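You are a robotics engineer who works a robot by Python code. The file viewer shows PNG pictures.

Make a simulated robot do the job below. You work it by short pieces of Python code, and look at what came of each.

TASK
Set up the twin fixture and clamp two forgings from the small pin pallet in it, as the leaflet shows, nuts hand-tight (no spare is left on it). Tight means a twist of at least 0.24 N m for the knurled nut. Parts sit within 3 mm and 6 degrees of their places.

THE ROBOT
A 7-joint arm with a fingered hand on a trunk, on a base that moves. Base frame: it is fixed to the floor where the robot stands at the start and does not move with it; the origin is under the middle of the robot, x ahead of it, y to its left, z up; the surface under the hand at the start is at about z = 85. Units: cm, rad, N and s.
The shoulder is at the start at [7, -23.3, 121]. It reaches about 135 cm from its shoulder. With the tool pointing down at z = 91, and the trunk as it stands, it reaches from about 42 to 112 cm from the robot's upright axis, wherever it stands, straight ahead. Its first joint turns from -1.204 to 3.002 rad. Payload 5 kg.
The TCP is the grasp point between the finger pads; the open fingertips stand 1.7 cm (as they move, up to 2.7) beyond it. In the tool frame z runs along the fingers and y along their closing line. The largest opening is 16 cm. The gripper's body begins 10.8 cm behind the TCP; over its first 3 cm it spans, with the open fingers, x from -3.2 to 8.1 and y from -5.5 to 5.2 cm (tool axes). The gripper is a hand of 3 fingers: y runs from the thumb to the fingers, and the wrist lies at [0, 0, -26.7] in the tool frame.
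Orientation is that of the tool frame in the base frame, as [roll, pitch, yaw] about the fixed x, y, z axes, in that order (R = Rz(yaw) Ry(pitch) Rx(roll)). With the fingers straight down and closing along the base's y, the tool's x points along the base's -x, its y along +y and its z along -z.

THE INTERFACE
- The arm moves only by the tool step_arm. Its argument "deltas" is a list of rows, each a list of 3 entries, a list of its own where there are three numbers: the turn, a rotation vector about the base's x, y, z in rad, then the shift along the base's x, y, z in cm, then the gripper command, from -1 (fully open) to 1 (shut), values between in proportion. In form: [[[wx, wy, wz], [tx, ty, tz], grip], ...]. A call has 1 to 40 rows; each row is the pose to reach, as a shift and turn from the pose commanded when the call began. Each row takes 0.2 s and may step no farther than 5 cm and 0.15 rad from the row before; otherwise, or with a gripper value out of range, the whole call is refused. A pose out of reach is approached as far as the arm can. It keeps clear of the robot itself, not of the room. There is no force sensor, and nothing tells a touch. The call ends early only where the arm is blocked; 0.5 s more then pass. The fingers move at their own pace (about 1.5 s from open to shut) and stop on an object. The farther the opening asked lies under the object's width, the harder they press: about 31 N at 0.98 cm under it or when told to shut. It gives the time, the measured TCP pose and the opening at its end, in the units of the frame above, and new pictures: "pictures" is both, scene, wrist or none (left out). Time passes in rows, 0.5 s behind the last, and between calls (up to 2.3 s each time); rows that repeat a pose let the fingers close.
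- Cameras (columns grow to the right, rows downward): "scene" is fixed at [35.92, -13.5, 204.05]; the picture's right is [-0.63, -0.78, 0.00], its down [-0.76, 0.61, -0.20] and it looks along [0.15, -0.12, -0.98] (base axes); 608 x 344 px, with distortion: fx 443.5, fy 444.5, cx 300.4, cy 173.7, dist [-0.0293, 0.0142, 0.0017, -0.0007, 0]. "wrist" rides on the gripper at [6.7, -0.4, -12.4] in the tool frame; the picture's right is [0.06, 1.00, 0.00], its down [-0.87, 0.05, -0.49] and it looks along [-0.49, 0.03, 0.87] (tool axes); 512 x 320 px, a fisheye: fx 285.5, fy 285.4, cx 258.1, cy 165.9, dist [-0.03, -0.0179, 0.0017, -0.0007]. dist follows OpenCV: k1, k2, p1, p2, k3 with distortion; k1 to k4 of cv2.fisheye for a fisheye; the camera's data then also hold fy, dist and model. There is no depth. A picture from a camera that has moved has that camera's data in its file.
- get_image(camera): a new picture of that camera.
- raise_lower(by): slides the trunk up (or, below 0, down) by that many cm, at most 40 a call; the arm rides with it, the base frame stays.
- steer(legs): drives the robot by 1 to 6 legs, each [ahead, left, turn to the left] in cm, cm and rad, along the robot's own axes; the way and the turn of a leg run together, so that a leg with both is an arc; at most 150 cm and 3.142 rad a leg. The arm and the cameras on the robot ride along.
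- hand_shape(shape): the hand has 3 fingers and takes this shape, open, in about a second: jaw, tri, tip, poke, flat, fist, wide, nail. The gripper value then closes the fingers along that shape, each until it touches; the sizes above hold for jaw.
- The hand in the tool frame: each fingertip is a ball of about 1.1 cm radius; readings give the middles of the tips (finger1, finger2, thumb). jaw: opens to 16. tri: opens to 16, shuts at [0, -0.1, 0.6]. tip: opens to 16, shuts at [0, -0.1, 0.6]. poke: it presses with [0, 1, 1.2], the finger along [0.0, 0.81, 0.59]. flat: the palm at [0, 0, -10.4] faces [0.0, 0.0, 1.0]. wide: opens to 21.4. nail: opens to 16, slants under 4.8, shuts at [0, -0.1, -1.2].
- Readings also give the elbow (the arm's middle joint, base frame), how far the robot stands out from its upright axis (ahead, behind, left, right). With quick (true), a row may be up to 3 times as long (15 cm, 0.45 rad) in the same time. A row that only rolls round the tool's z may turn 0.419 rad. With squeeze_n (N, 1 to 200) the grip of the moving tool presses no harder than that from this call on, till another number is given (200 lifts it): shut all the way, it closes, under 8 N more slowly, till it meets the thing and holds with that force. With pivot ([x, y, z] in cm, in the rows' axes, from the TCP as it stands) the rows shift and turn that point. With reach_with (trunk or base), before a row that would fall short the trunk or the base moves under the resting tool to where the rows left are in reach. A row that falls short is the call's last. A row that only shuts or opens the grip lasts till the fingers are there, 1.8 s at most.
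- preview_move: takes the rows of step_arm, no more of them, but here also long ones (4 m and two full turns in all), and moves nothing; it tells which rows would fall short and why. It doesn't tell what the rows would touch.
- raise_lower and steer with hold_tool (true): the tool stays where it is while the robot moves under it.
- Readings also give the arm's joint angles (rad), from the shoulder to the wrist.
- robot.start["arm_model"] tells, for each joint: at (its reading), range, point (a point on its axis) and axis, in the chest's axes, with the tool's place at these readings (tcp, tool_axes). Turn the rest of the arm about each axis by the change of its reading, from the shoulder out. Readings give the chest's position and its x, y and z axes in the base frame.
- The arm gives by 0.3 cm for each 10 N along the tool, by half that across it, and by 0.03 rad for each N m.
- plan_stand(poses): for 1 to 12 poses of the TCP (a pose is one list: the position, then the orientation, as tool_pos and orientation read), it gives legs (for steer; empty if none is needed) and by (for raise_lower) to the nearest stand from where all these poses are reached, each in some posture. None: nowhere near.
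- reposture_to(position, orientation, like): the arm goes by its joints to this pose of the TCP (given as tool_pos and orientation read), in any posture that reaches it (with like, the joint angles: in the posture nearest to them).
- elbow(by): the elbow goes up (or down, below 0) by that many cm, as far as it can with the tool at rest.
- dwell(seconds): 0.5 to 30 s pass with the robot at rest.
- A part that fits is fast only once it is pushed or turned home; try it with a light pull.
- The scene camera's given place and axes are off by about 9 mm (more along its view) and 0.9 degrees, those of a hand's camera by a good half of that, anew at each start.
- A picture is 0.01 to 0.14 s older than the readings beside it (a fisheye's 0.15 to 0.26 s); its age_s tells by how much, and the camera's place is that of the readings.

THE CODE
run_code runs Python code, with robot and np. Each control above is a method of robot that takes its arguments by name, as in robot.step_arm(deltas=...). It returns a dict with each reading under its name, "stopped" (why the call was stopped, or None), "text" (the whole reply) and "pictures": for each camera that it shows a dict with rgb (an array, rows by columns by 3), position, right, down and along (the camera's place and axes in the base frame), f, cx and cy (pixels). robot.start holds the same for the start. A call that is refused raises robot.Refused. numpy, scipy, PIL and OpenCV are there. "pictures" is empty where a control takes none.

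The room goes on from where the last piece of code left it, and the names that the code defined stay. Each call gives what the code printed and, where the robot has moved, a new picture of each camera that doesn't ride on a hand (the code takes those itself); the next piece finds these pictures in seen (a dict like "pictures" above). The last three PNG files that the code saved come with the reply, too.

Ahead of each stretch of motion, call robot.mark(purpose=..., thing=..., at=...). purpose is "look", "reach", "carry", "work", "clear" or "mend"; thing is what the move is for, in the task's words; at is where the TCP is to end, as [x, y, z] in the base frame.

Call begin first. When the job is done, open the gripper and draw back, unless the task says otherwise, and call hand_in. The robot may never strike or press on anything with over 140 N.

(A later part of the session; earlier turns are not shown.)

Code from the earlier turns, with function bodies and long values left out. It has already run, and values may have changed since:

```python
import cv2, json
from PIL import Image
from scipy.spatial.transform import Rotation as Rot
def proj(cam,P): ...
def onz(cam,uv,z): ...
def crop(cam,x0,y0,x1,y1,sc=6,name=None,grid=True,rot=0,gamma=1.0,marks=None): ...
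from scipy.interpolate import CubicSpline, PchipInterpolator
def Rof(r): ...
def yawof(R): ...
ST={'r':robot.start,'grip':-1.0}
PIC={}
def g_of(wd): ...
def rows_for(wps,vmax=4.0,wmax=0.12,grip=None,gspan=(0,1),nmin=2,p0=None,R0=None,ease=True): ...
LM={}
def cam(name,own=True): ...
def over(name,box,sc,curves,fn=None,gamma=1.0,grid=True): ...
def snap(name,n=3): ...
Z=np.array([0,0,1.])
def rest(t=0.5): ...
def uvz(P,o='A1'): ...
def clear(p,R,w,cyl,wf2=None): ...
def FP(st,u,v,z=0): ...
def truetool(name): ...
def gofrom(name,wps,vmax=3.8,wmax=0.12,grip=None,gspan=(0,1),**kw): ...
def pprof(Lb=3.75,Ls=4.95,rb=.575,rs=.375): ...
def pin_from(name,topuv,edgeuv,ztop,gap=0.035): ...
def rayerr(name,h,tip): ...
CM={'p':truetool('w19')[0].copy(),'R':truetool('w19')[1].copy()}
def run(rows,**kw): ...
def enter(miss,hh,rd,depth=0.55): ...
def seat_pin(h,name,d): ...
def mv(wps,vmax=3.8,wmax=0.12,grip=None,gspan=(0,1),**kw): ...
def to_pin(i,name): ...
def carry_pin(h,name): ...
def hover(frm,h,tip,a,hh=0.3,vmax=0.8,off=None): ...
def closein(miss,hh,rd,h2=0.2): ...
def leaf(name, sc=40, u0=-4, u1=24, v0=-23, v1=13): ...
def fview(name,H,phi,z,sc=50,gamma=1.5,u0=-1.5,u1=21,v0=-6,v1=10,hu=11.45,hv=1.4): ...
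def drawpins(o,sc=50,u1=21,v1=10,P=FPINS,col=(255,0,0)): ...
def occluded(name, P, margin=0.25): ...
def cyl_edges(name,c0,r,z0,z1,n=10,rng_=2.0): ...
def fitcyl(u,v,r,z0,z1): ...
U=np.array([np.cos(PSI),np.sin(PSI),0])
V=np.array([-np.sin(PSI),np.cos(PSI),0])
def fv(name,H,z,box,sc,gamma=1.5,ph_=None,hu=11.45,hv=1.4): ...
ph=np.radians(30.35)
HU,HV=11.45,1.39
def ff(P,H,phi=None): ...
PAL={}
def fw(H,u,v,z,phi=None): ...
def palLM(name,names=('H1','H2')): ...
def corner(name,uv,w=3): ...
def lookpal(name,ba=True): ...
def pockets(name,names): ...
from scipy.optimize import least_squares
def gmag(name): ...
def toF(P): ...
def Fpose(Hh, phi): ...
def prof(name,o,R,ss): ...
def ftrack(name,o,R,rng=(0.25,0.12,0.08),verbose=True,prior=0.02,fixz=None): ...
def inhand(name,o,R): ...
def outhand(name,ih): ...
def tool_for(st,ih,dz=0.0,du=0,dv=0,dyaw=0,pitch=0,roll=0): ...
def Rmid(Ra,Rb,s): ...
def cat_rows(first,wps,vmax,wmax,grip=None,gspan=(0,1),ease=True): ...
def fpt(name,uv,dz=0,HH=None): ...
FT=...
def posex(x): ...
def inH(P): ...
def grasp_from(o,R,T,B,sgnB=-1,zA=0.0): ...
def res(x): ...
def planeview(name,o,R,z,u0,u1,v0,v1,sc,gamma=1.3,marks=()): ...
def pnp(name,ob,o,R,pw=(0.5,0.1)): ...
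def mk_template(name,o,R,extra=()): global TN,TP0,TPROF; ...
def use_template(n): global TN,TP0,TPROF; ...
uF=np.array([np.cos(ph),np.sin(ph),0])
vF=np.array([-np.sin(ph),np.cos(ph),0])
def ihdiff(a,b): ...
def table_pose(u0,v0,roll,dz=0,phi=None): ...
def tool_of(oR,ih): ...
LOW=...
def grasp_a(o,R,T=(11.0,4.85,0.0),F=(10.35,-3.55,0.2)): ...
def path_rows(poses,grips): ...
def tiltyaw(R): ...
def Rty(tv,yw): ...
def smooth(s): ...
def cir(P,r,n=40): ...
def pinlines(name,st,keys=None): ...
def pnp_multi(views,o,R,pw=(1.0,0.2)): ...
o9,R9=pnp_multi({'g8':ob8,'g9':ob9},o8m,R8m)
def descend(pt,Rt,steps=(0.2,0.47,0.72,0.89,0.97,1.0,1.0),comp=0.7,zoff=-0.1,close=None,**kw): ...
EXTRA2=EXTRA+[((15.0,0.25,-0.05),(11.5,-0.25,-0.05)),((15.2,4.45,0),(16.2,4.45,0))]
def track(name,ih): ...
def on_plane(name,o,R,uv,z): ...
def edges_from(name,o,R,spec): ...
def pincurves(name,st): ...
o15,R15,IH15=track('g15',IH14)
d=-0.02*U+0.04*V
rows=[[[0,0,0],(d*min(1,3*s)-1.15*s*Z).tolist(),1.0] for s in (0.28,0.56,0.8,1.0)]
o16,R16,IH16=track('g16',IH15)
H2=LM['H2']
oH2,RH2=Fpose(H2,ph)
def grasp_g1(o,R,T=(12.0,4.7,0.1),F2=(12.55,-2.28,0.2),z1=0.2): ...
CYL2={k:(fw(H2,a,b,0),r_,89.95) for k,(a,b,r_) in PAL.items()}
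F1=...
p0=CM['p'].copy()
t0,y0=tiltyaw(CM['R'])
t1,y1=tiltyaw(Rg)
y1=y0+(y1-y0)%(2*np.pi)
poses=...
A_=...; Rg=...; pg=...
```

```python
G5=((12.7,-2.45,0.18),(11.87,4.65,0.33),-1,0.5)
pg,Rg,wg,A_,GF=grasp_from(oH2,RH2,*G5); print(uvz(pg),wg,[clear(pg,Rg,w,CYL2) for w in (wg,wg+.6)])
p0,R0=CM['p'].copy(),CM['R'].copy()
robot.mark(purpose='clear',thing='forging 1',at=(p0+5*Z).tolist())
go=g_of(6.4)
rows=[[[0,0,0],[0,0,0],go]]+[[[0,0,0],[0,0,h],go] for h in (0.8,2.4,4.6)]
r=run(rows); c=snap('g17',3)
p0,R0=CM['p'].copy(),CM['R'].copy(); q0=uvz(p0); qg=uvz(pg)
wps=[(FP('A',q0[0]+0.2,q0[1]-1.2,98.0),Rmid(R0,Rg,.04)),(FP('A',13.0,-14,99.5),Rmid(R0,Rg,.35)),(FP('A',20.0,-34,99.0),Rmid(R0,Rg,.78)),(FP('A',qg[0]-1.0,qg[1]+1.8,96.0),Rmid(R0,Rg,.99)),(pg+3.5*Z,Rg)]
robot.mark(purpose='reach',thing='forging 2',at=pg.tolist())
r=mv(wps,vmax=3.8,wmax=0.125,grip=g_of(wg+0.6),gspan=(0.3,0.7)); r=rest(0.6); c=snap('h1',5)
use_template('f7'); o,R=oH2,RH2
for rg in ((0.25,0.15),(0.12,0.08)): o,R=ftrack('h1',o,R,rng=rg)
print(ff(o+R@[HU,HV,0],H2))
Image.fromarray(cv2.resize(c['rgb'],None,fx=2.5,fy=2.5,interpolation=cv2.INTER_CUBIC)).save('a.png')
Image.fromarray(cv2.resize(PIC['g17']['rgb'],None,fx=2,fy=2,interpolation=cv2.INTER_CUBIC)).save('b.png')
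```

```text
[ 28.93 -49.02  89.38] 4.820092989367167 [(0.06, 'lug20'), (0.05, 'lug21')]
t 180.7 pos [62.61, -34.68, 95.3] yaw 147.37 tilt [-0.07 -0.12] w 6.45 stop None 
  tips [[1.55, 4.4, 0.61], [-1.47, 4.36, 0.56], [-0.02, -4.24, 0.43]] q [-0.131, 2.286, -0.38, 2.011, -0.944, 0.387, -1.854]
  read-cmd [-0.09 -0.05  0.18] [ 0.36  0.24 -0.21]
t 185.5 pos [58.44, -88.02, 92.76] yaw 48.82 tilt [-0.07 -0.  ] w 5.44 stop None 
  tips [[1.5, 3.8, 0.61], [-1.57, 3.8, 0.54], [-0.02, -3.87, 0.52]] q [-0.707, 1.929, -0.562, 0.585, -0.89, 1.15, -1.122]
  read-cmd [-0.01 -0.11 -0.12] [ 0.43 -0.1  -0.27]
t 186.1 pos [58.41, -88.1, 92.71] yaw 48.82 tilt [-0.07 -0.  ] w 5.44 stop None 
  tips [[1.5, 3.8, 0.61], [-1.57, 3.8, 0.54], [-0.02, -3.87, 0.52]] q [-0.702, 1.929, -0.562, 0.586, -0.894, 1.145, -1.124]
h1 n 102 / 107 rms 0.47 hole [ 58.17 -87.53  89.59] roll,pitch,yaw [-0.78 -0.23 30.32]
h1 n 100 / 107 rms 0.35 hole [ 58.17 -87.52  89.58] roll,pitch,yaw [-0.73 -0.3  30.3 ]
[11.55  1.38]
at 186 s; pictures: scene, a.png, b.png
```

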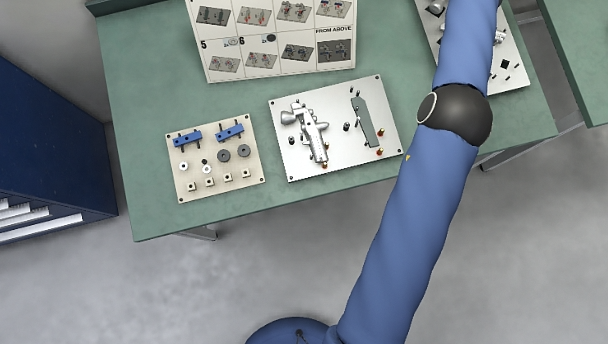

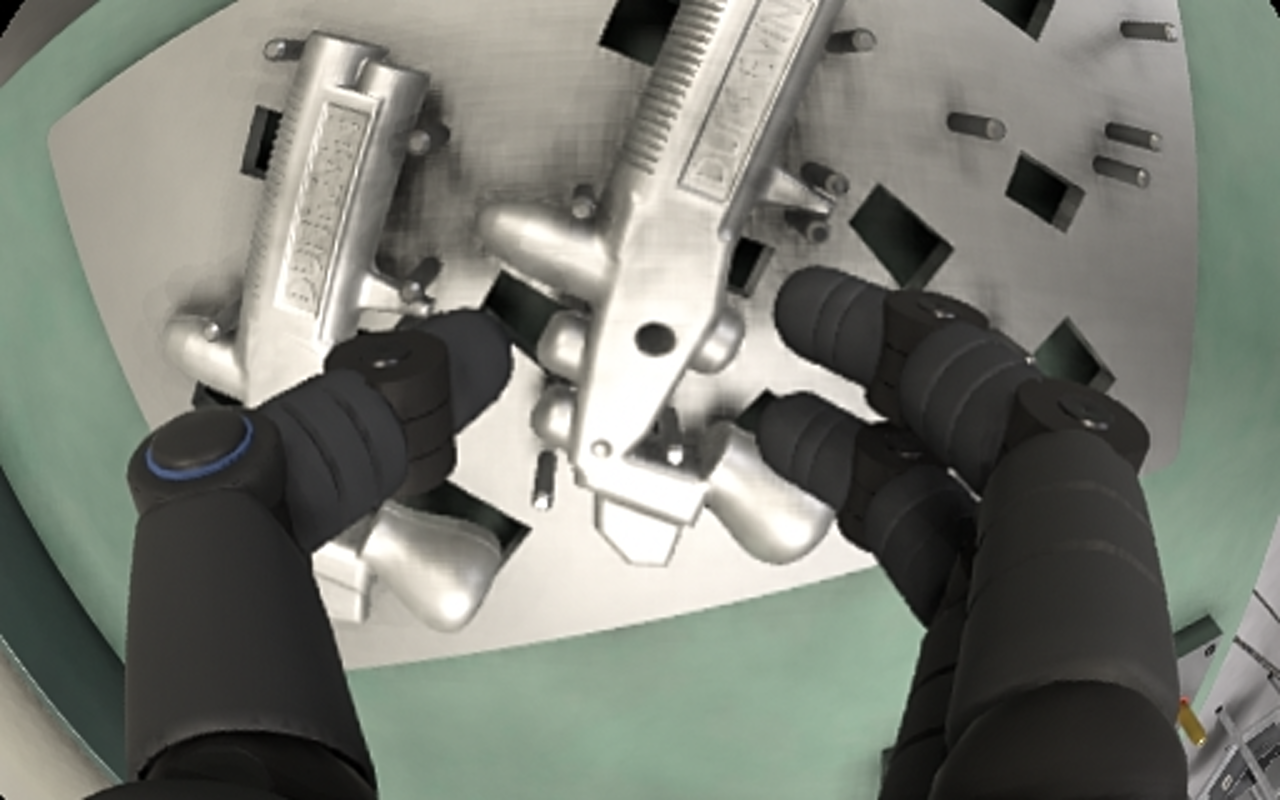

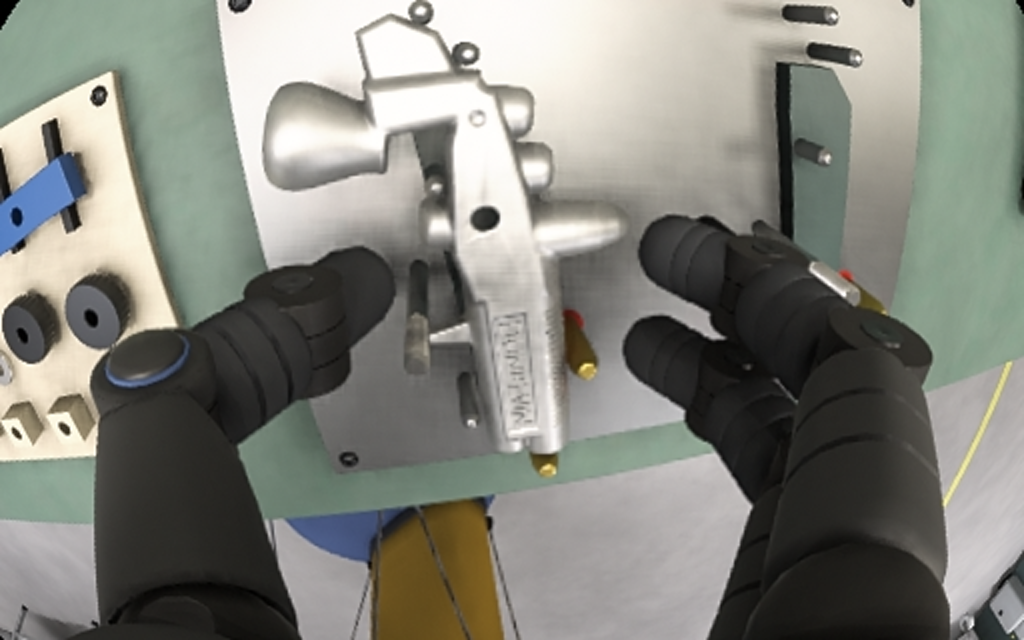

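```python
Hh=o+R@[HU,HV,0]; q=onz(cam('h1'),proj(cam('h1'),Hh),89.65)[0]; print(ff(q,H2))
oh,Rh=Fpose(q,ph)
pg,Rg,wg,A_,GF=grasp_from(oh,Rh,*G5)
Image.fromarray(np.hstack([planeview('h1',oh,Rh,-1.1,5,17,-6.5,7,60,marks=[(12.7,-2.45,1.15),(11.87,4.65,1.03),(A_[0],A_[1],1.03)]),planeview('h1',oh,Rh,0.3,5,17,-6.5,7,60,marks=[v for k,v in PAL.items()])])).save('b.png')
```

```text
[11.53  1.36]
at 186 s; pictures: b.png
```

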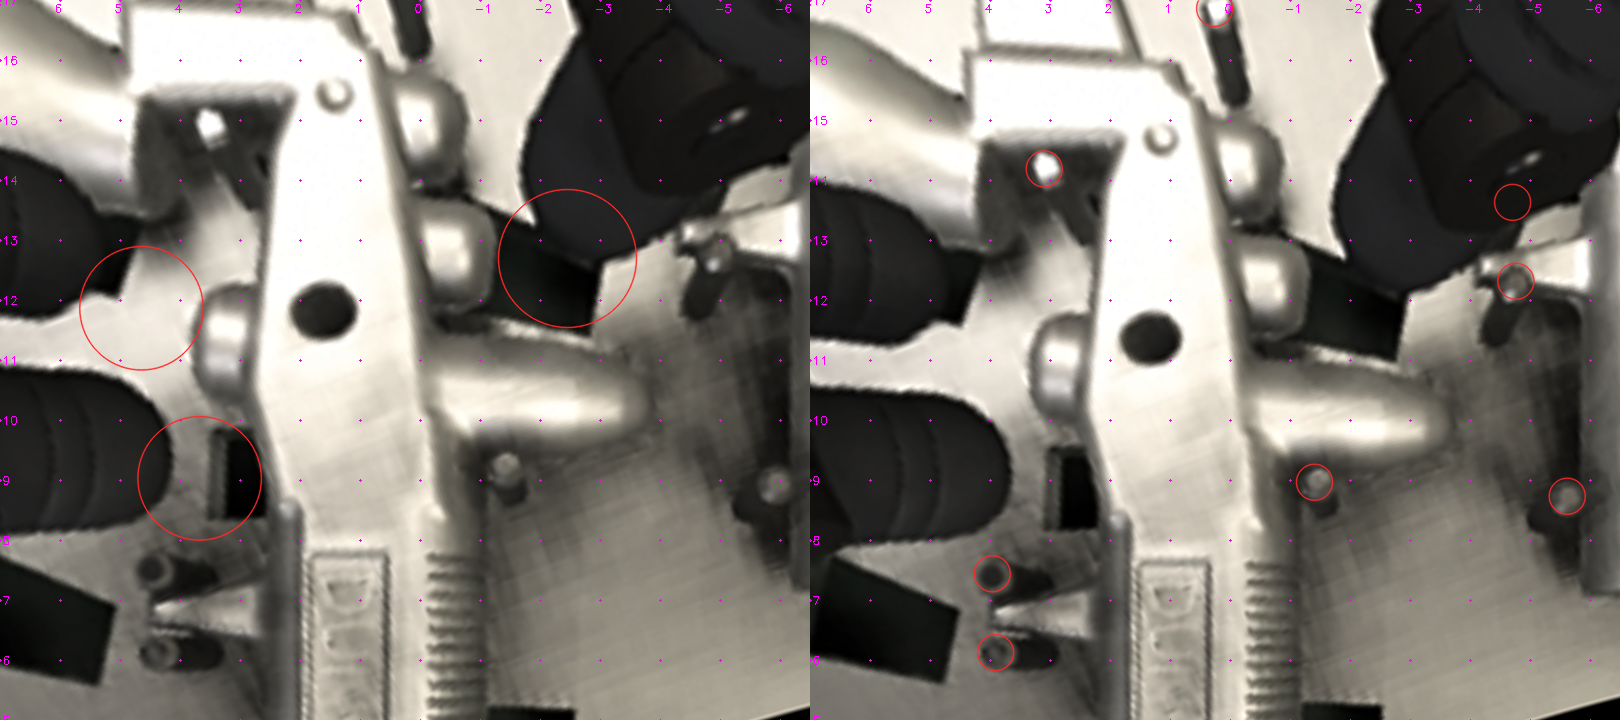

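```python
robot.mark(purpose='reach',thing='forging 2',at=pg.tolist())
r=descend(pg,Rg,steps=(0.22,0.48,0.7,0.87,0.97,1.0),comp=0.6,zoff=0.03)
p=np.array(r['tool_pos']); R=Rof(r)
print('tips in forging frame',[(Rh.T@(p+R@np.array(t)-oh)+[0,0,1.1]).round(2).tolist() for t in r['fingertips']], (Rh.T@(p-pg)).round(2))
```

```text
t 187.8 pos [58.68, -87.96, 89.34] yaw 48.94 tilt [-0.07 -0.01] w 5.36 stop None 
  tips [[1.5, 3.8, 0.61], [-1.57, 3.8, 0.54], [0.05, -3.77, 0.47]] q [-0.726, 1.906, -0.517, 0.609, -0.855, 1.094, -1.082]
  read-cmd [ 0.12 -0.18 -0.09] [ 0.36 -0.26 -0.3 ]
tips in forging frame [[9.02, 3.9, 0.44], [11.93, 4.88, 0.34], [12.81, -2.81, 0.15]] [ 0.09 -0.13 -0.06]
at 188 s; pictures: scene
```

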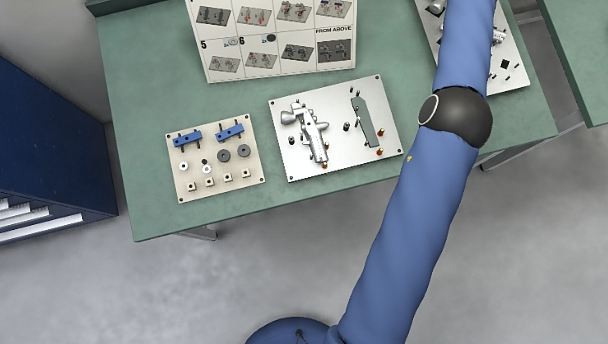

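```python
d=0.1*Rg[:,1]*[1,1,0]
r=run([[[0,0,0],d.tolist(),ST['grip']],[[0,0,0],d.tolist(),1.0]],squeeze_n=200); r=rest(0.8); c=snap('h2',5)
use_template('f7'); o,R=oh,Rh
for rg in ((0.25,0.15),(0.12,0.08)): o,R=ftrack('h2',o,R,rng=rg)
q2=onz(cam('h2'),proj(cam('h2'),o+R@[HU,HV,0]),89.65)[0]; print('hole moved',ff(q2,q)-[HU,HV])
oh2,Rh2=Fpose(q2,np.radians(Rot.from_matrix(R).as_euler('xyz',degrees=True)[2]))
p,Rt=truetool('h2'); print('tips in forging frame',[(Rh2.T@(p+Rt@t-oh2)+[0,0,1.1]).round(2).tolist() for t in c['tips']])
Image.fromarray(cv2.resize(c['rgb'],None,fx=2.5,fy=2.5,interpolation=cv2.INTER_CUBIC)).save('a.png')
```

```text
t 190.1 pos [58.45, -87.68, 89.48] yaw 48.75 tilt [-0.07 -0.01] w 3.83 stop None 
  tips [[1.49, 2.98, 0.55], [-1.53, 3.01, 0.6], [-0.07, -3.03, 0.42]] q [-0.705, 1.908, -0.524, 0.621, -0.871, 1.082, -1.089]
  read-cmd [-0.03  0.04  0.05] [ 0.51 -0.08 -0.48]
t 190.9 pos [58.45, -87.68, 89.49] yaw 48.75 tilt [-0.07 -0.01] w 3.83 stop None 
  tips [[1.49, 2.98, 0.55], [-1.53, 3.01, 0.6], [-0.07, -3.03, 0.42]] q [-0.705, 1.908, -0.524, 0.621, -0.871, 1.08, -1.091]
h2 n 56 / 107 rms 1.08 hole [ 58.18 -87.21  89.11] roll,pitch,yaw [-4.87 -3.89 29.18]
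h2 n 48 / 107 rms 0.49 hole [ 58.27 -87.01  88.65] roll,pitch,yaw [-4.21 -6.29 29.09]
hole moved [-0.01  0.17]
tips in forging frame [[9.22, 3.27, 0.62], [12.04, 4.33, 0.41], [12.71, -1.85, 0.36]]
at 191 s; pictures: scene, a.png
```

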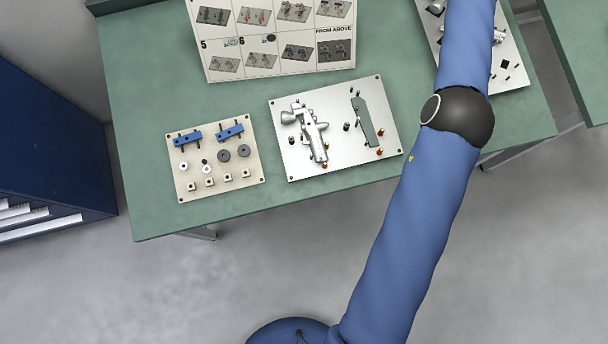

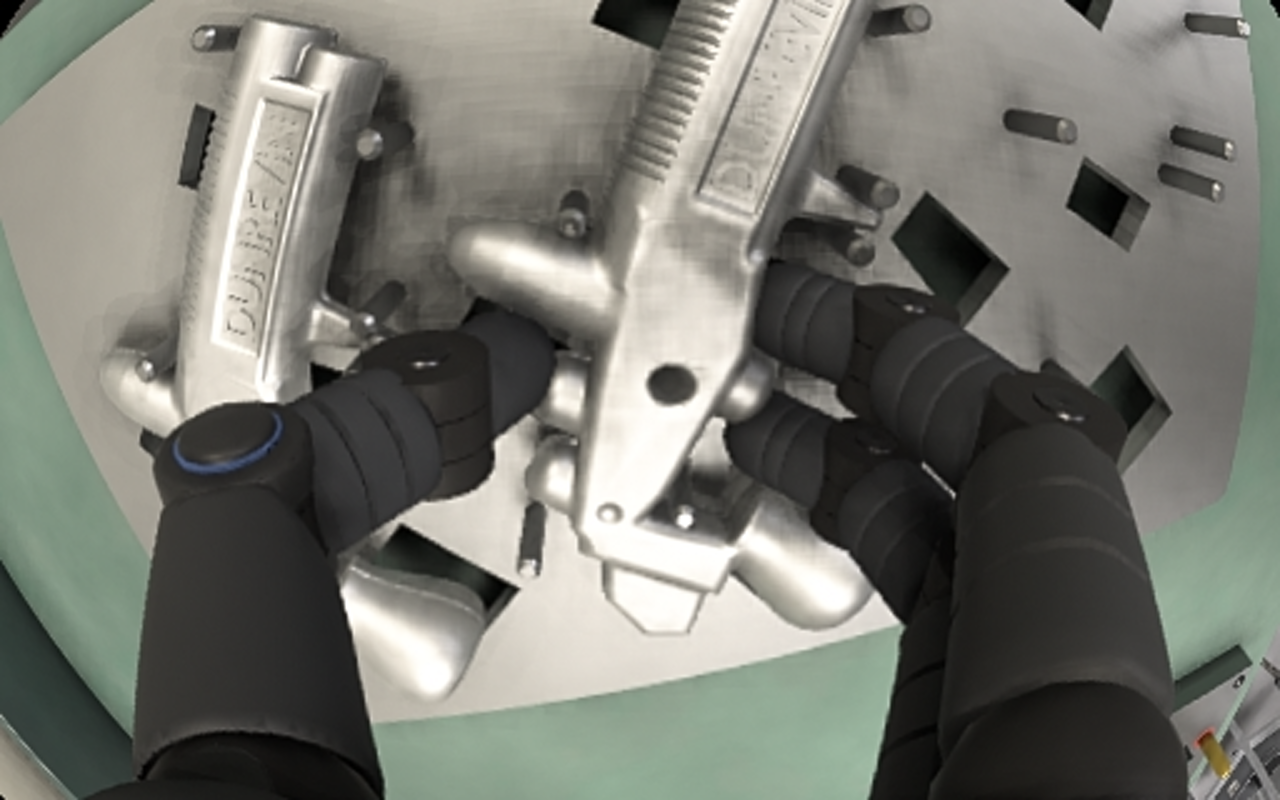

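```python
mk_template('h1',oh,Rh,EXTRA2)
best=None
for dv in (0,0.15,0.3):
    o,R=oh+dv*vF,Rh
    for rg in ((0.15,0.12),(0.1,0.08)): o,R=ftrack('h2',o,R,rng=rg,prior=0.5,verbose=rg[0]<0.12)
    print(ff(o+R@[HU,HV,0],q)-[HU,HV])
    if dv==0.15: oh2,Rh2=o,R
over('h2',np.array([170,0,380,270]),4,[(proj(cam('h2'),k[None]@Rh2.T+oh2),1) for k in list(FT.values())]+[proj(cam('h2'),cir(fw(q,a,b,89.95),r_)) for k,(a,b,r_) in PAL.items() if k.endswith('0')],'b.png',gamma=1.2)
p,Rt=truetool('h2'); print('tips in forging frame',[(Rh2.T@(p+Rt@t-oh2)+[0,0,1.1]).round(2).tolist() for t in c['tips']])
```

```text
template 153
h2 n 49 / 153 rms 0.63 hole [ 58.13 -87.47  89.54] roll,pitch,yaw [-6.62 -3.3  30.76]
[0.02 0.08]
h2 n 68 / 153 rms 0.63 hole [ 58.06 -87.43  89.77] roll,pitch,yaw [-4.99  0.09 29.94]
[-0.03  0.15]
h2 n 143 / 153 rms 0.24 hole [ 57.94 -87.25  89.75] roll,pitch,yaw [-0.66 -0.23 31.78]
[-0.04  0.36]
tips in forging frame [[9.26, 3.38, 0.67], [12.1, 4.4, 0.55], [12.68, -1.76, -0.03]]
at 191 s; pictures: b.png
```

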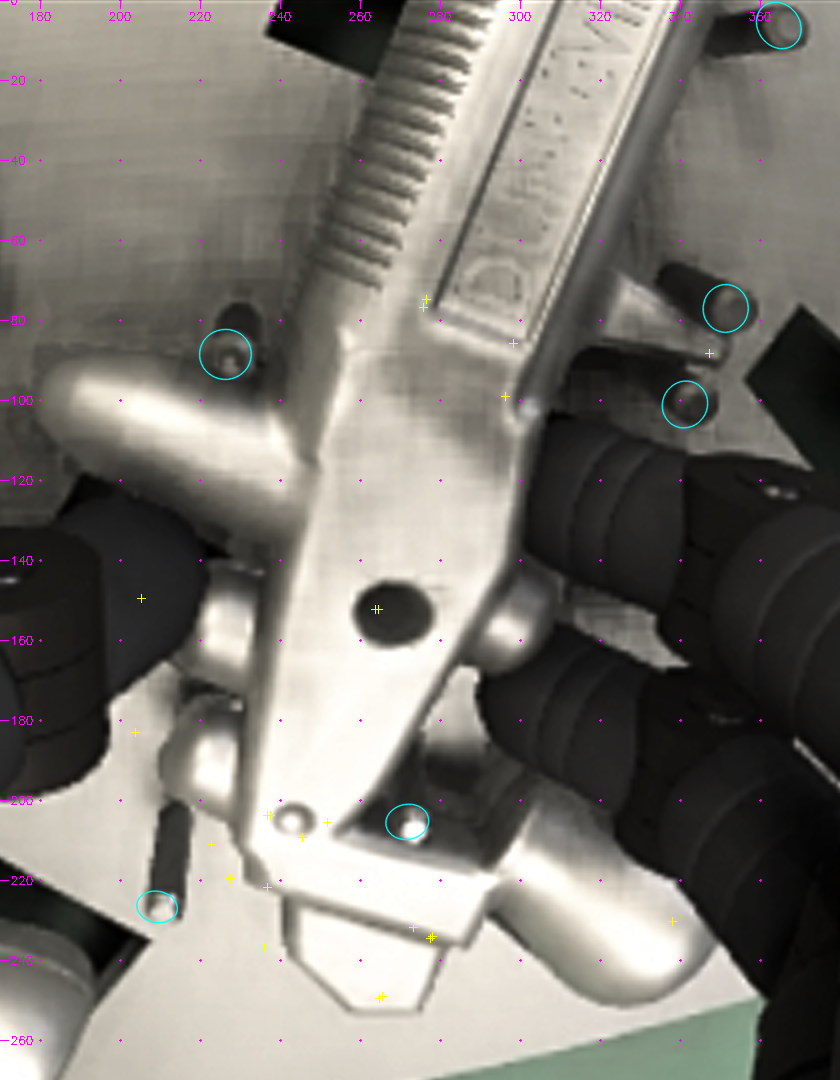

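```python
oh2,Rh2=o,R; mk_template('h2',oh2,Rh2,EXTRA2); IHh2=inhand('h2',oh2,Rh2)
robot.mark(purpose='carry',thing='forging 2',at=(CM['p']+1.6*Z).tolist())
d=-0.15*vF
rows=[[(np.radians(-0.6)*Z*min(1,2*s)).tolist(),(d*min(1,2*s)+1.6*s*Z).tolist(),1.0] for s in (0.15,0.35,0.57,0.8,1.0)]
r=run(rows); r=rest(0.5); c=snap('h3',4)
oh3,Rh3,IHh3=track('h3',IHh2); ihdiff(IHh2,IHh3); print(ff(oh3+Rh3@[HU,HV,0],q)-[HU,HV])
over('h3',np.array([170,0,380,270]),4,[(proj(cam('h3'),k[None]@Rh3.T+oh3),1) for k in list(FT.values())],'b.png',gamma=1.2)
```

```text
template 147
t 192.1 pos [58.54, -87.92, 90.91] yaw 47.96 tilt [-0.07 -0.01] w 3.8 stop None 
  tips [[1.52, 3.14, 0.74], [-1.53, 3.01, 0.6], [0.02, -2.92, 0.41]] q [-0.709, 1.92, -0.543, 0.606, -0.874, 1.115, -1.084]
  read-cmd [-0.02 -0.07 -0.12] [ 0.52 -0.17 -0.68]
t 192.6 pos [58.54, -87.92, 90.9] yaw 47.96 tilt [-0.07 -0.01] w 3.8 stop None 
  tips [[1.52, 3.14, 0.74], [-1.53, 3.01, 0.6], [0.02, -2.92, 0.41]] q [-0.71, 1.92, -0.543, 0.604, -0.874, 1.117, -1.084]
h3 n 136 / 147 rms 0.29 hole [ 57.95 -87.53  91.14] roll,pitch,yaw [ 0.19 -5.56 30.76]
turn in hand [ 0.7  -5.29 -0.05] com shift [-0.03  0.02  0.12]
[-0.17  0.12]
at 193 s; pictures: scene, b.png
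```

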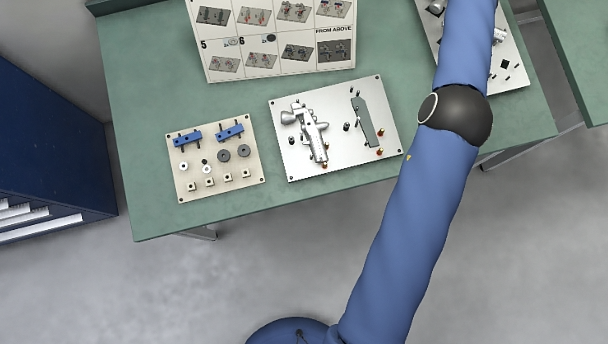

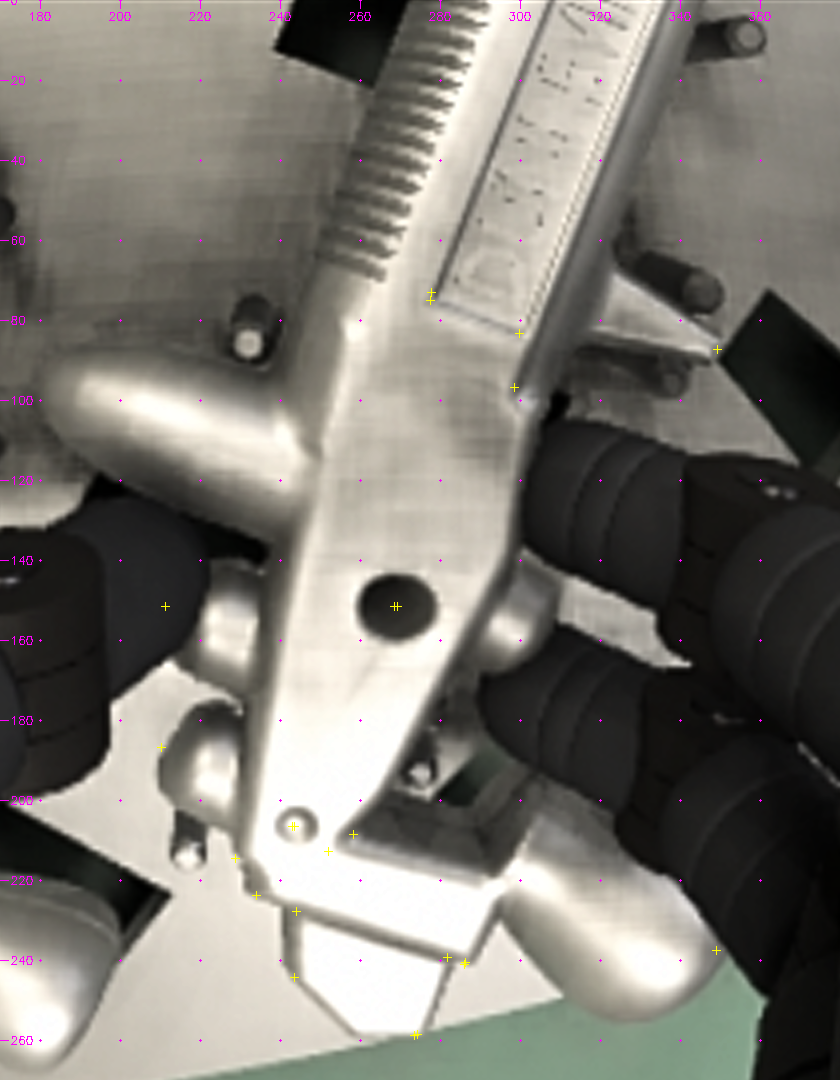

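```python
mk_template('h3',oh3,Rh3,EXTRA2)
d=0.1*uF
rows=[[(np.radians(4.5)*vF*s).tolist(),(d*s+1.6*s*Z).tolist(),1.0] for s in (0.12,0.3,0.5,0.7,0.88,1.0)]
r=run(rows); r=rest(0.5); c=snap('h4',4)
oh4,Rh4,IHh4=track('h4',IHh3); ihdiff(IHh3,IHh4); print(ff(oh4+Rh4@[HU,HV,0],q)-[HU,HV]); print((LOW@Rh4.T+oh4)[:,2].round(2))
over('h4',np.array([170,0,380,270]),4,[(proj(cam('h4'),k[None]@Rh4.T+oh4),1) for k in list(FT.values())],'b.png',gamma=1.2)
```

```text
template 147
t 194.3 pos [58.66, -87.83, 92.8] yaw 48.16 tilt [-0.14 -0.05] w 3.8 stop None 
  tips [[1.53, 3.01, 0.61], [-1.53, 3.01, 0.6], [0.02, -2.92, 0.41]] q [-0.764, 1.963, -0.557, 0.607, -0.908, 1.122, -1.094]
  read-cmd [ 0.01 -0.03  0.17] [ 0.35  0.12 -0.22]
t 194.8 pos [58.7, -87.83, 92.8] yaw 48.16 tilt [-0.14 -0.05] w 3.8 stop None 
  tips [[1.53, 3.01, 0.61], [-1.53, 3.01, 0.6], [0.02, -2.92, 0.41]] q [-0.764, 1.963, -0.557, 0.607, -0.906, 1.122, -1.093]
h4 n 142 / 147 rms 0.37 hole [ 58.22 -87.43  93.06] roll,pitch,yaw [-0.03  2.89 32.98]
turn in hand [-0.49  3.68 -1.55] com shift [ 0.04 -0.08 -0.08]
[0.12 0.07]
[91.41 91.24 91.04 91.42 90.62 91.1  89.92 90.62]
at 195 s; pictures: scene, b.png
```

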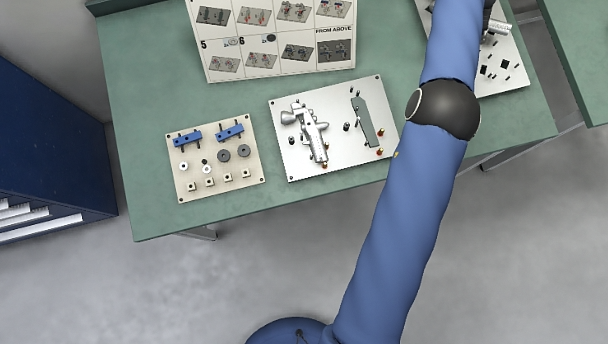

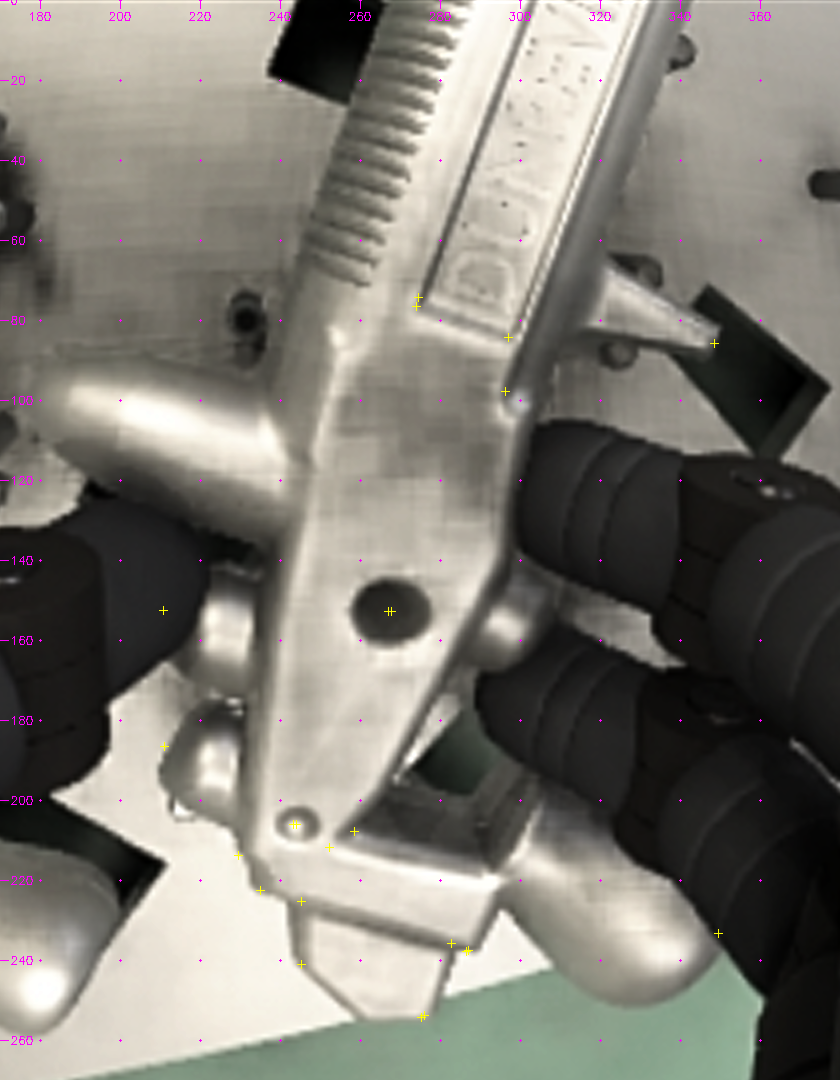

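```python
mk_template('h4',oh4,Rh4,EXTRA2)
pS,RS=tool_of(table_pose(-4.6,-31.9,np.radians(3.5),dz=0.15),IHh4); print(uvz(pS),np.degrees(yawof(RS)),np.degrees(RS[:2,2]),[uvz(pS+RS@t).round(2).tolist() for t in PIC['h4']['tips']])
p0,R0=CM['p'].copy(),CM['R'].copy(); D=(pS-p0)*[1,1,0]
wps=[(p0+1.6*Z+0.03*D,Rmid(R0,RS,.03)),(p0+2.2*Z+0.4*D,Rmid(R0,RS,.45)),(pS+[0,0,6.2]-0.12*D,Rmid(R0,RS,.93)),(pS+1.3*Z,RS)]
rows=rows_for(wps,2.2,0.08,None,(0,1),p0=p0,R0=R0); print(len(rows))
for rv,d,g in rows[::2]:
    Rt=Rot.from_rotvec(rv).as_matrix()@R0; pt=p0+d; P=(LOW@IHh4[1].T+IHh4[0])@Rt.T+pt; qq=np.array([uvz(x) for x in P]); onp=(qq[:,0]>7.2)&(qq[:,1]<-36.9)
    print(uvz(pt).round(1),'low over pallet',qq[onp,2].min().round(1) if onp.any() else None,'low',qq[:,2].min().round(1))
robot.mark(purpose='carry',thing='forging 2',at=pS.tolist())
r=run(rows); r=rest(0.5); c=snap('h5',4)
oh5,Rh5,IHh5=track('h5',IHh4); ihdiff(IHh4,IHh5); print(np.array([uvz(oh5+Rh5@k) for k in LOW]).round(2))
p,Rt=truetool('h5'); print([uvz(p+Rt@t).round(2).tolist() for t in c['tips']])
Image.fromarray(cv2.resize(c['rgb'],None,fx=2.5,fy=2.5,interpolation=cv2.INTER_CUBIC)).save('a.png')
```

```text
template 147
[  7.05 -31.23  87.19] -8.726319203076816 [-2.75  7.46] [[4.72, -28.71, 87.06], [7.66, -27.87, 86.86], [7.76, -33.99, 86.43]]
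18
[ 28.8 -48.7  93.3] low over pallet 90.4 low 90.4
[ 26.5 -46.8  94.6] low over pallet 91.7 low 91.7
[ 23.6 -44.5  94.8] low over pallet 92.0 low 92.0
[ 20.7 -42.1  94.8] low over pallet 92.8 low 92.2
[ 17.6 -39.7  94.7] low over pallet 92.7 low 92.2
[ 14.4 -37.2  94.4] low over pallet 92.5 low 92.0
[ 11.2 -34.6  93.9] low over pallet 92.2 low 91.5
[  8.4 -32.3  92. ] low over pallet None low 89.7
[  7.2 -31.4  89. ] low over pallet None low 86.7
t 199.4 pos [45.64, -62.79, 88.49] yaw -8.92 tilt [-0.04  0.13] w 3.78 stop None 
  tips [[1.48, 2.88, 0.55], [-1.5, 2.93, 0.58], [0.04, -2.98, 0.48]] q [0.639, 2.093, -1.201, 1.614, -1.114, 0.515, 0.099]
  read-cmd [-0.14 -0.07 -0.  ] [ 0.16 -0.18 -0.21]
t 199.9 pos [45.63, -62.78, 88.51] yaw -8.91 tilt [-0.04  0.13] w 3.78 stop None 
  tips [[1.48, 2.88, 0.55], [-1.5, 2.93, 0.58], [0.04, -2.98, 0.48]] q [0.639, 2.094, -1.201, 1.616, -1.112, 0.515, 0.101]
h5 n 109 / 147 rms 0.42 hole [ 45.67 -62.22  88.78] roll,pitch,yaw [  5.4   -0.25 -23.36]
turn in hand [-1.56 -0.39 -1.19] com shift [ 0.02 -0.04 -0.01]
[[ -3.98 -32.15  86.42]
 [ -0.68 -32.1   86.43]
 [  3.32 -32.05  86.45]
 [  5.67 -35.64  86.62]
 [ 11.61 -31.13  86.56]
 [ 13.96 -28.37  87.43]
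 [ 10.51 -24.6   86.42]
 [ 11.55 -27.55  86.9 ]]
[[4.71, -28.94, 88.42], [7.55, -28.08, 88.2], [7.63, -34.16, 87.67]]
at 200 s; pictures: scene, a.png
```

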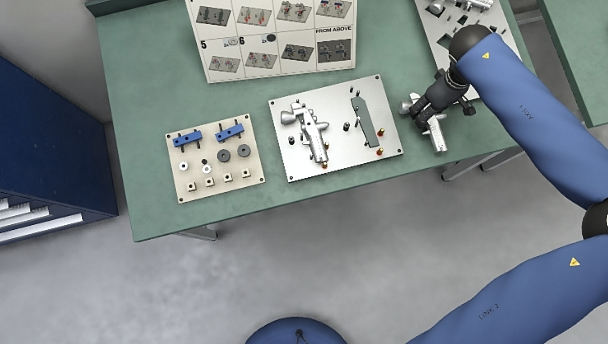

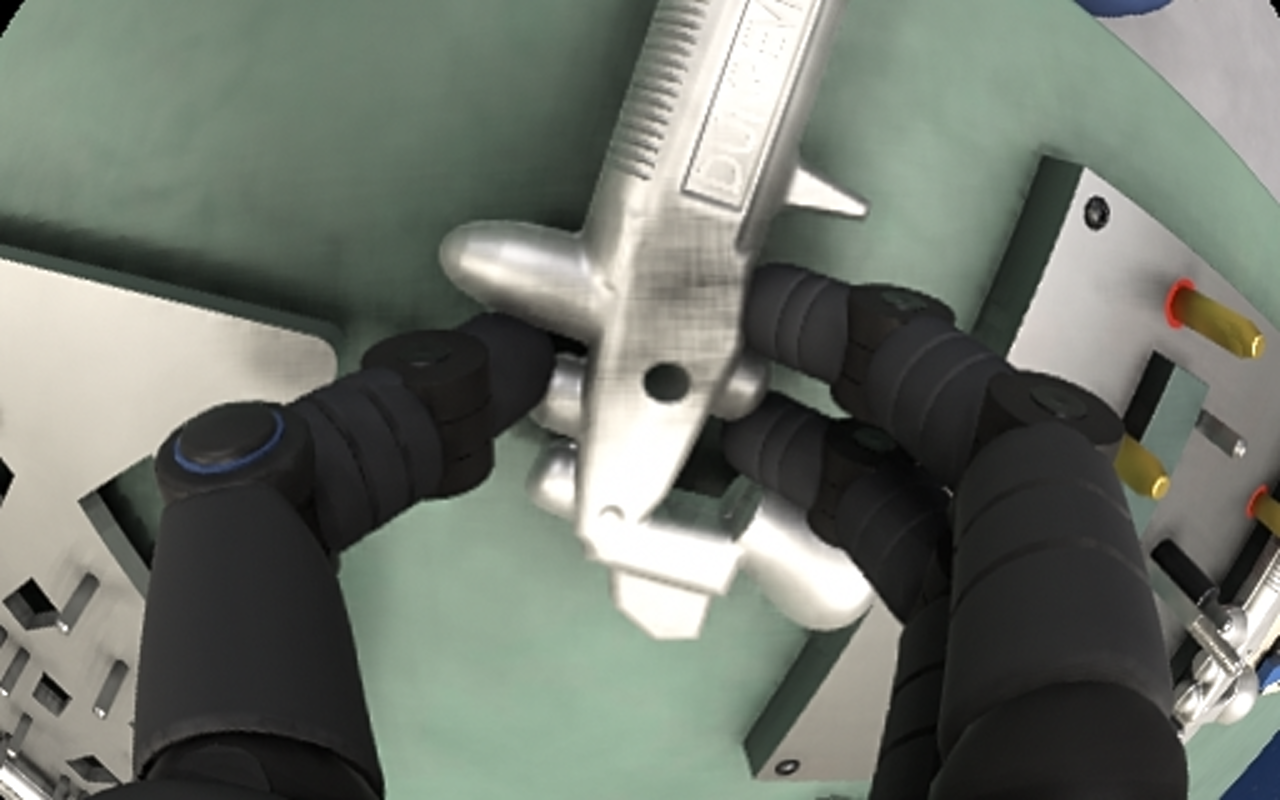

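```python
robot.mark(purpose='carry',thing='forging 2',at=(CM['p']-1.33*Z).tolist())
rows=[[[0,0,0],(-1.33*s*Z).tolist(),1.0] for s in (0.33,0.66,0.88,1.0,1.0)]
rows.append([[0,0,0],(-1.33*Z).tolist(),g_of(5.9)])
r=run(rows); c=snap('h6',4)
ot,Rt_=table_pose(-4.75,-32.0,np.radians(4.95),phi=np.radians(-23.6)); ot=ot-0.09*Z
pa,Ra,wa=grasp_a(ot,Rt_,(11.3,4.85,0.1),(10.42,-2.5,1.05)); print(uvz(pa),np.degrees(yawof(Ra)),np.degrees(Ra[:2,2]),wa)
p0=CM['p'].copy(); t0,y0=tiltyaw(CM['R']); t1,y1=tiltyaw(Ra); y1=y0+(y1-y0)%(2*np.pi); print(np.degrees([y0,y1]))
N=17; poses=[]
zz=PchipInterpolator([0,1,2,3,5,11,N],[p0[2],p0[2]+0.9,p0[2]+2.5,p0[2]+4.0,92.6,92.6,pa[2]+3.2])
for i in range(1,N+1):
    s=smooth((i-2.5)/(N-3.0)); k=smooth((i-2)/9); p=p0+(pa-p0)*smooth((i-2.5)/(N-4)); p[2]=zz(i)
    poses.append((p,Rty(t0+(t1-t0)*k,y0+(y1-y0)*s)))
rows=path_rows(poses,np.interp(range(N),[0,4,10],[ST['grip'],ST['grip'],g_of(7.2)]))
robot.mark(purpose='reach',thing='forging 2',at=pa.tolist())
r=run(rows,quick=True); r=rest(0.6); c=snap('h7',4)
over('h7',np.array([130,0,380,290]),4,[(proj(cam('h7'),k[None]@Rt_.T+ot),1) for k in list(FT.values())],'b.png',gamma=1.3)
over('h6',np.array([150,0,380,290]),4,[(proj(cam('h6'),k[None]@Rt_.T+ot),1) for k in list(FT.values())],'a.png',gamma=1.3)
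```

```text
t 202.1 pos [45.75, -62.7, 87.39] yaw -8.95 tilt [-0.04  0.13] w 6.15 stop None 
  tips [[1.48, 3.98, 0.67], [-1.51, 4.04, 0.57], [0.05, -4.32, 0.48]] q [0.639, 2.08, -1.213, 1.611, -1.1, 0.504, 0.105]
  read-cmd [-0.03  0.02  0.23] [-0.08 -0.26 -0.25]
[  6.1  -30.89  87.28] 149.63032652439892 [-2.11 -2.43] 5.2932030657084495
[ -8.49 149.61]
t 206.1 pos [45.02, -61.88, 90.45] yaw 149.18 tilt [-0.04 -0.03] w 7.1 stop None 
  tips [[1.48, 4.59, 0.58], [-1.46, 4.63, 0.53], [0.01, -4.79, 0.54]] q [0.18, 2.29, -1.15, 1.801, -0.62, 0.487, -2.365]
  read-cmd [-0.04  0.14 -0.03] [ 0.51  0.34 -0.48]
t 206.7 pos [45.05, -61.9, 90.48] yaw 149.18 tilt [-0.04 -0.03] w 7.1 stop None 
  tips [[1.48, 4.59, 0.58], [-1.46, 4.63, 0.53], [0.01, -4.79, 0.54]] q [0.18, 2.292, -1.148, 1.799, -0.62, 0.487, -2.363]
at 207 s; pictures: scene, b.png, a.png
```

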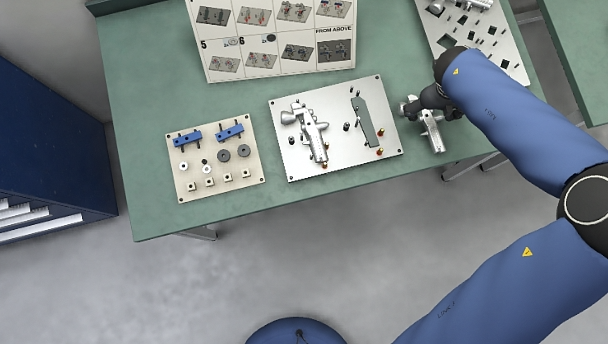

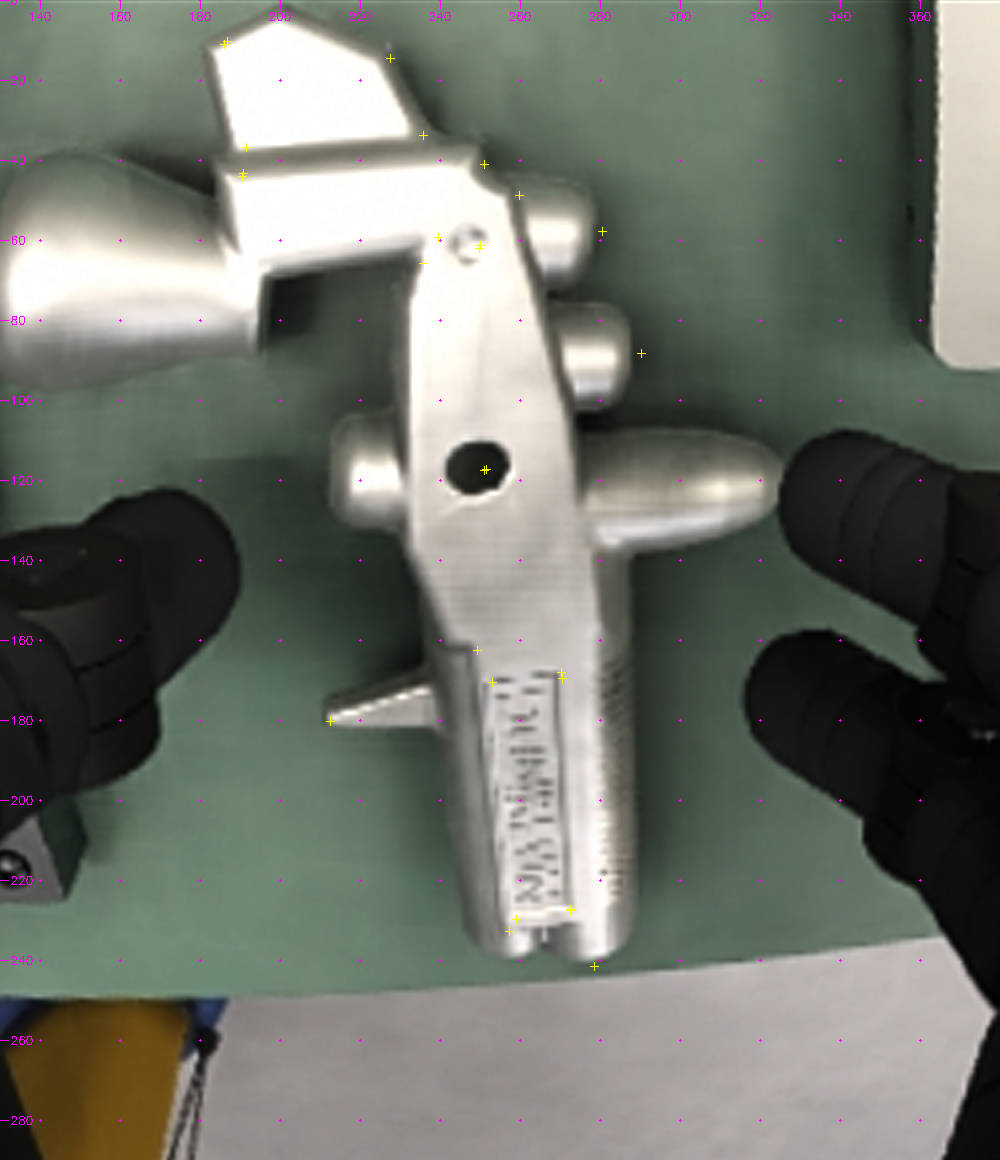

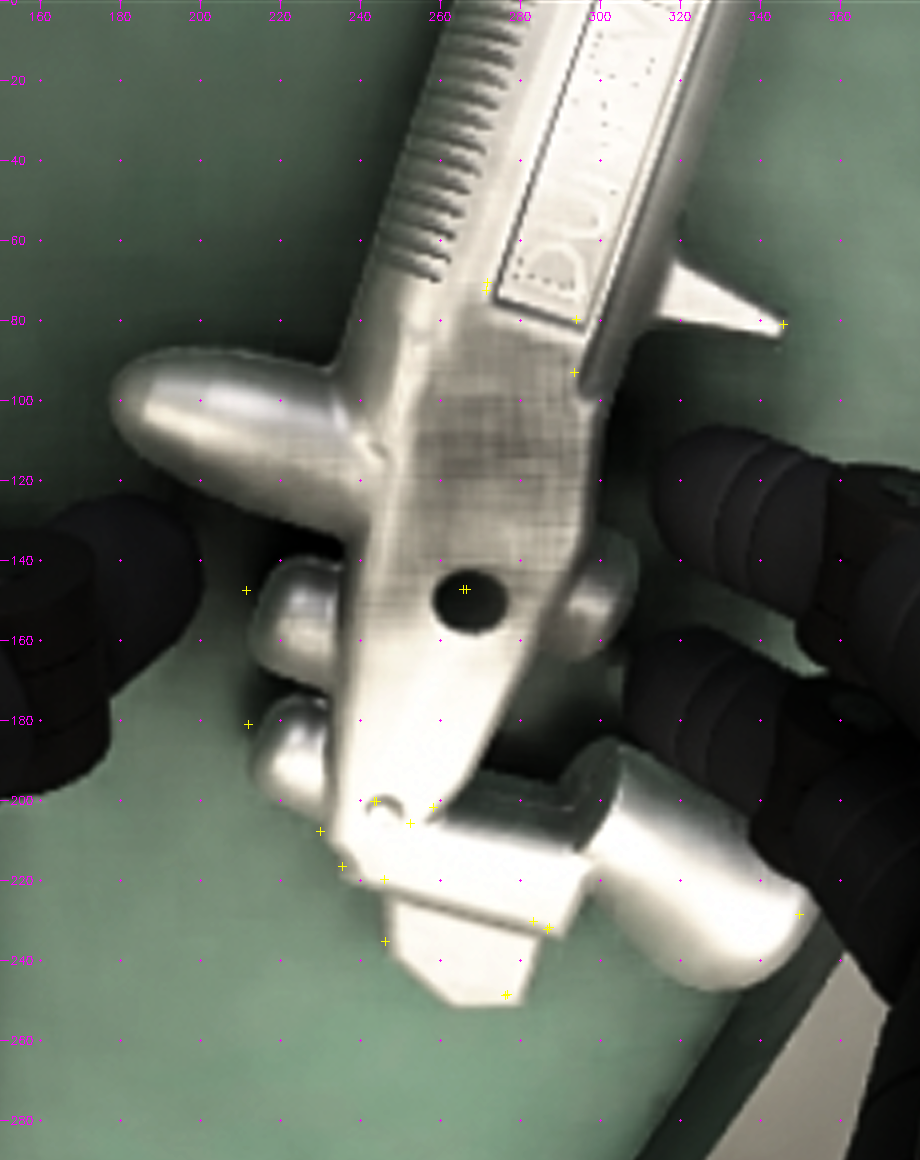

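```python
ob7={'ho':(249.3,116.7),'dim':(247.3,61.3),'fL':(183,12),'fR':(224.5,14.5),'bL':(187.5,44.5),'bR':(247.5,41),'ch':(257,49.5),'pfr':(268.5,168),'prr':(272.5,227.5),'lug':(211.5,179.7),'step':(247.5,161.5)}
ob6={'hole':(267.5,150.3),'dimple':(246,203),'plR':(273.7,75),'plL':(295.3,81.5),'finL':(279.7,250.5),'blk':(289.5,233.5)}
ot,Rt_=pnp_multi({'h7':ob7,'h6':ob6},ot,Rt_,(0.5,0.03))
pa,Ra,wa=grasp_a(ot,Rt_,(11.3,4.85,0.1),(10.42,-2.5,1.05))
r=descend(pa,Ra,steps=(0.22,0.5,0.75,0.92,1.0,1.0),comp=0.5,zoff=-0.05,close=1.0,squeeze_n=200); r=rest(0.8)
c=snap('h8',4); p,R=truetool('h8'); print('tips in forging frame',[(Rt_.T@(p+R@t-ot)+[0,0,1.1]).round(2).tolist() for t in c['tips']])
use_template('g13'); o,R_=ot,Rt_
for rg in ((0.3,0.2),(0.2,0.12),(0.12,0.08)): o,R_=ftrack('h8',o,R_,rng=rg,prior=0.3)
oh8,Rh8=o,R_; print('tips in forging frame',[(Rh8.T@(p+R@t-oh8)+[0,0,1.1]).round(2).tolist() for t in c['tips']])
a=over('h8',np.array([150,0,370,290]),3.6,[(proj(cam('h8'),k[None]@Rh8.T+oh8),1) for k in list(FT.values())],gamma=1.3)
Image.fromarray(np.hstack([a,crop(PIC['g13'],150,0,370,290,3.6,gamma=1.3)])).save('a.png')
```

```text
pnp rms 0.58 hole [  6.74 -30.56  87.33] [  4.29  -0.52 -23.03]
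t 209.4 pos [45.1, -62.06, 87.35] yaw 150.21 tilt [-0.03 -0.06] w 4.69 stop None 
  tips [[1.51, 3.12, 0.61], [-1.51, 3.76, 0.75], [0.03, -3.85, 0.51]] q [0.169, 2.253, -1.161, 1.808, -0.597, 0.419, -2.368]
  read-cmd [-0.07 -0.07  0.06] [ 0.19  0.28 -0.19]
t 210.2 pos [45.18, -62.15, 87.4] yaw 150.33 tilt [-0.04 -0.06] w 4.38 stop None 
  tips [[1.48, 2.6, 0.69], [-1.46, 3.4, 0.66], [0.04, -3.86, 0.5]] q [0.168, 2.255, -1.159, 1.808, -0.597, 0.417, -2.368]
tips in forging frame [[12.13, -1.82, 0.9], [9.11, -2.26, 1.05], [11.44, 4.72, 0.15]]
h8 n 162 / 164 rms 0.53 hole [ 45.96 -61.85  87.2 ] roll,pitch,yaw [  3.8    0.03 -22.88]
h8 n 156 / 164 rms 0.29 hole [ 45.96 -61.84  87.2 ] roll,pitch,yaw [  3.83   0.04 -22.89]
h8 n 155 / 164 rms 0.27 hole [ 45.96 -61.85  87.2 ] roll,pitch,yaw [  3.94   0.03 -22.91]
tips in forging frame [[12.01, -2.0, 1.02], [9.0, -2.44, 1.15], [11.34, 4.54, 0.31]]
at 210 s; pictures: scene, a.png
```

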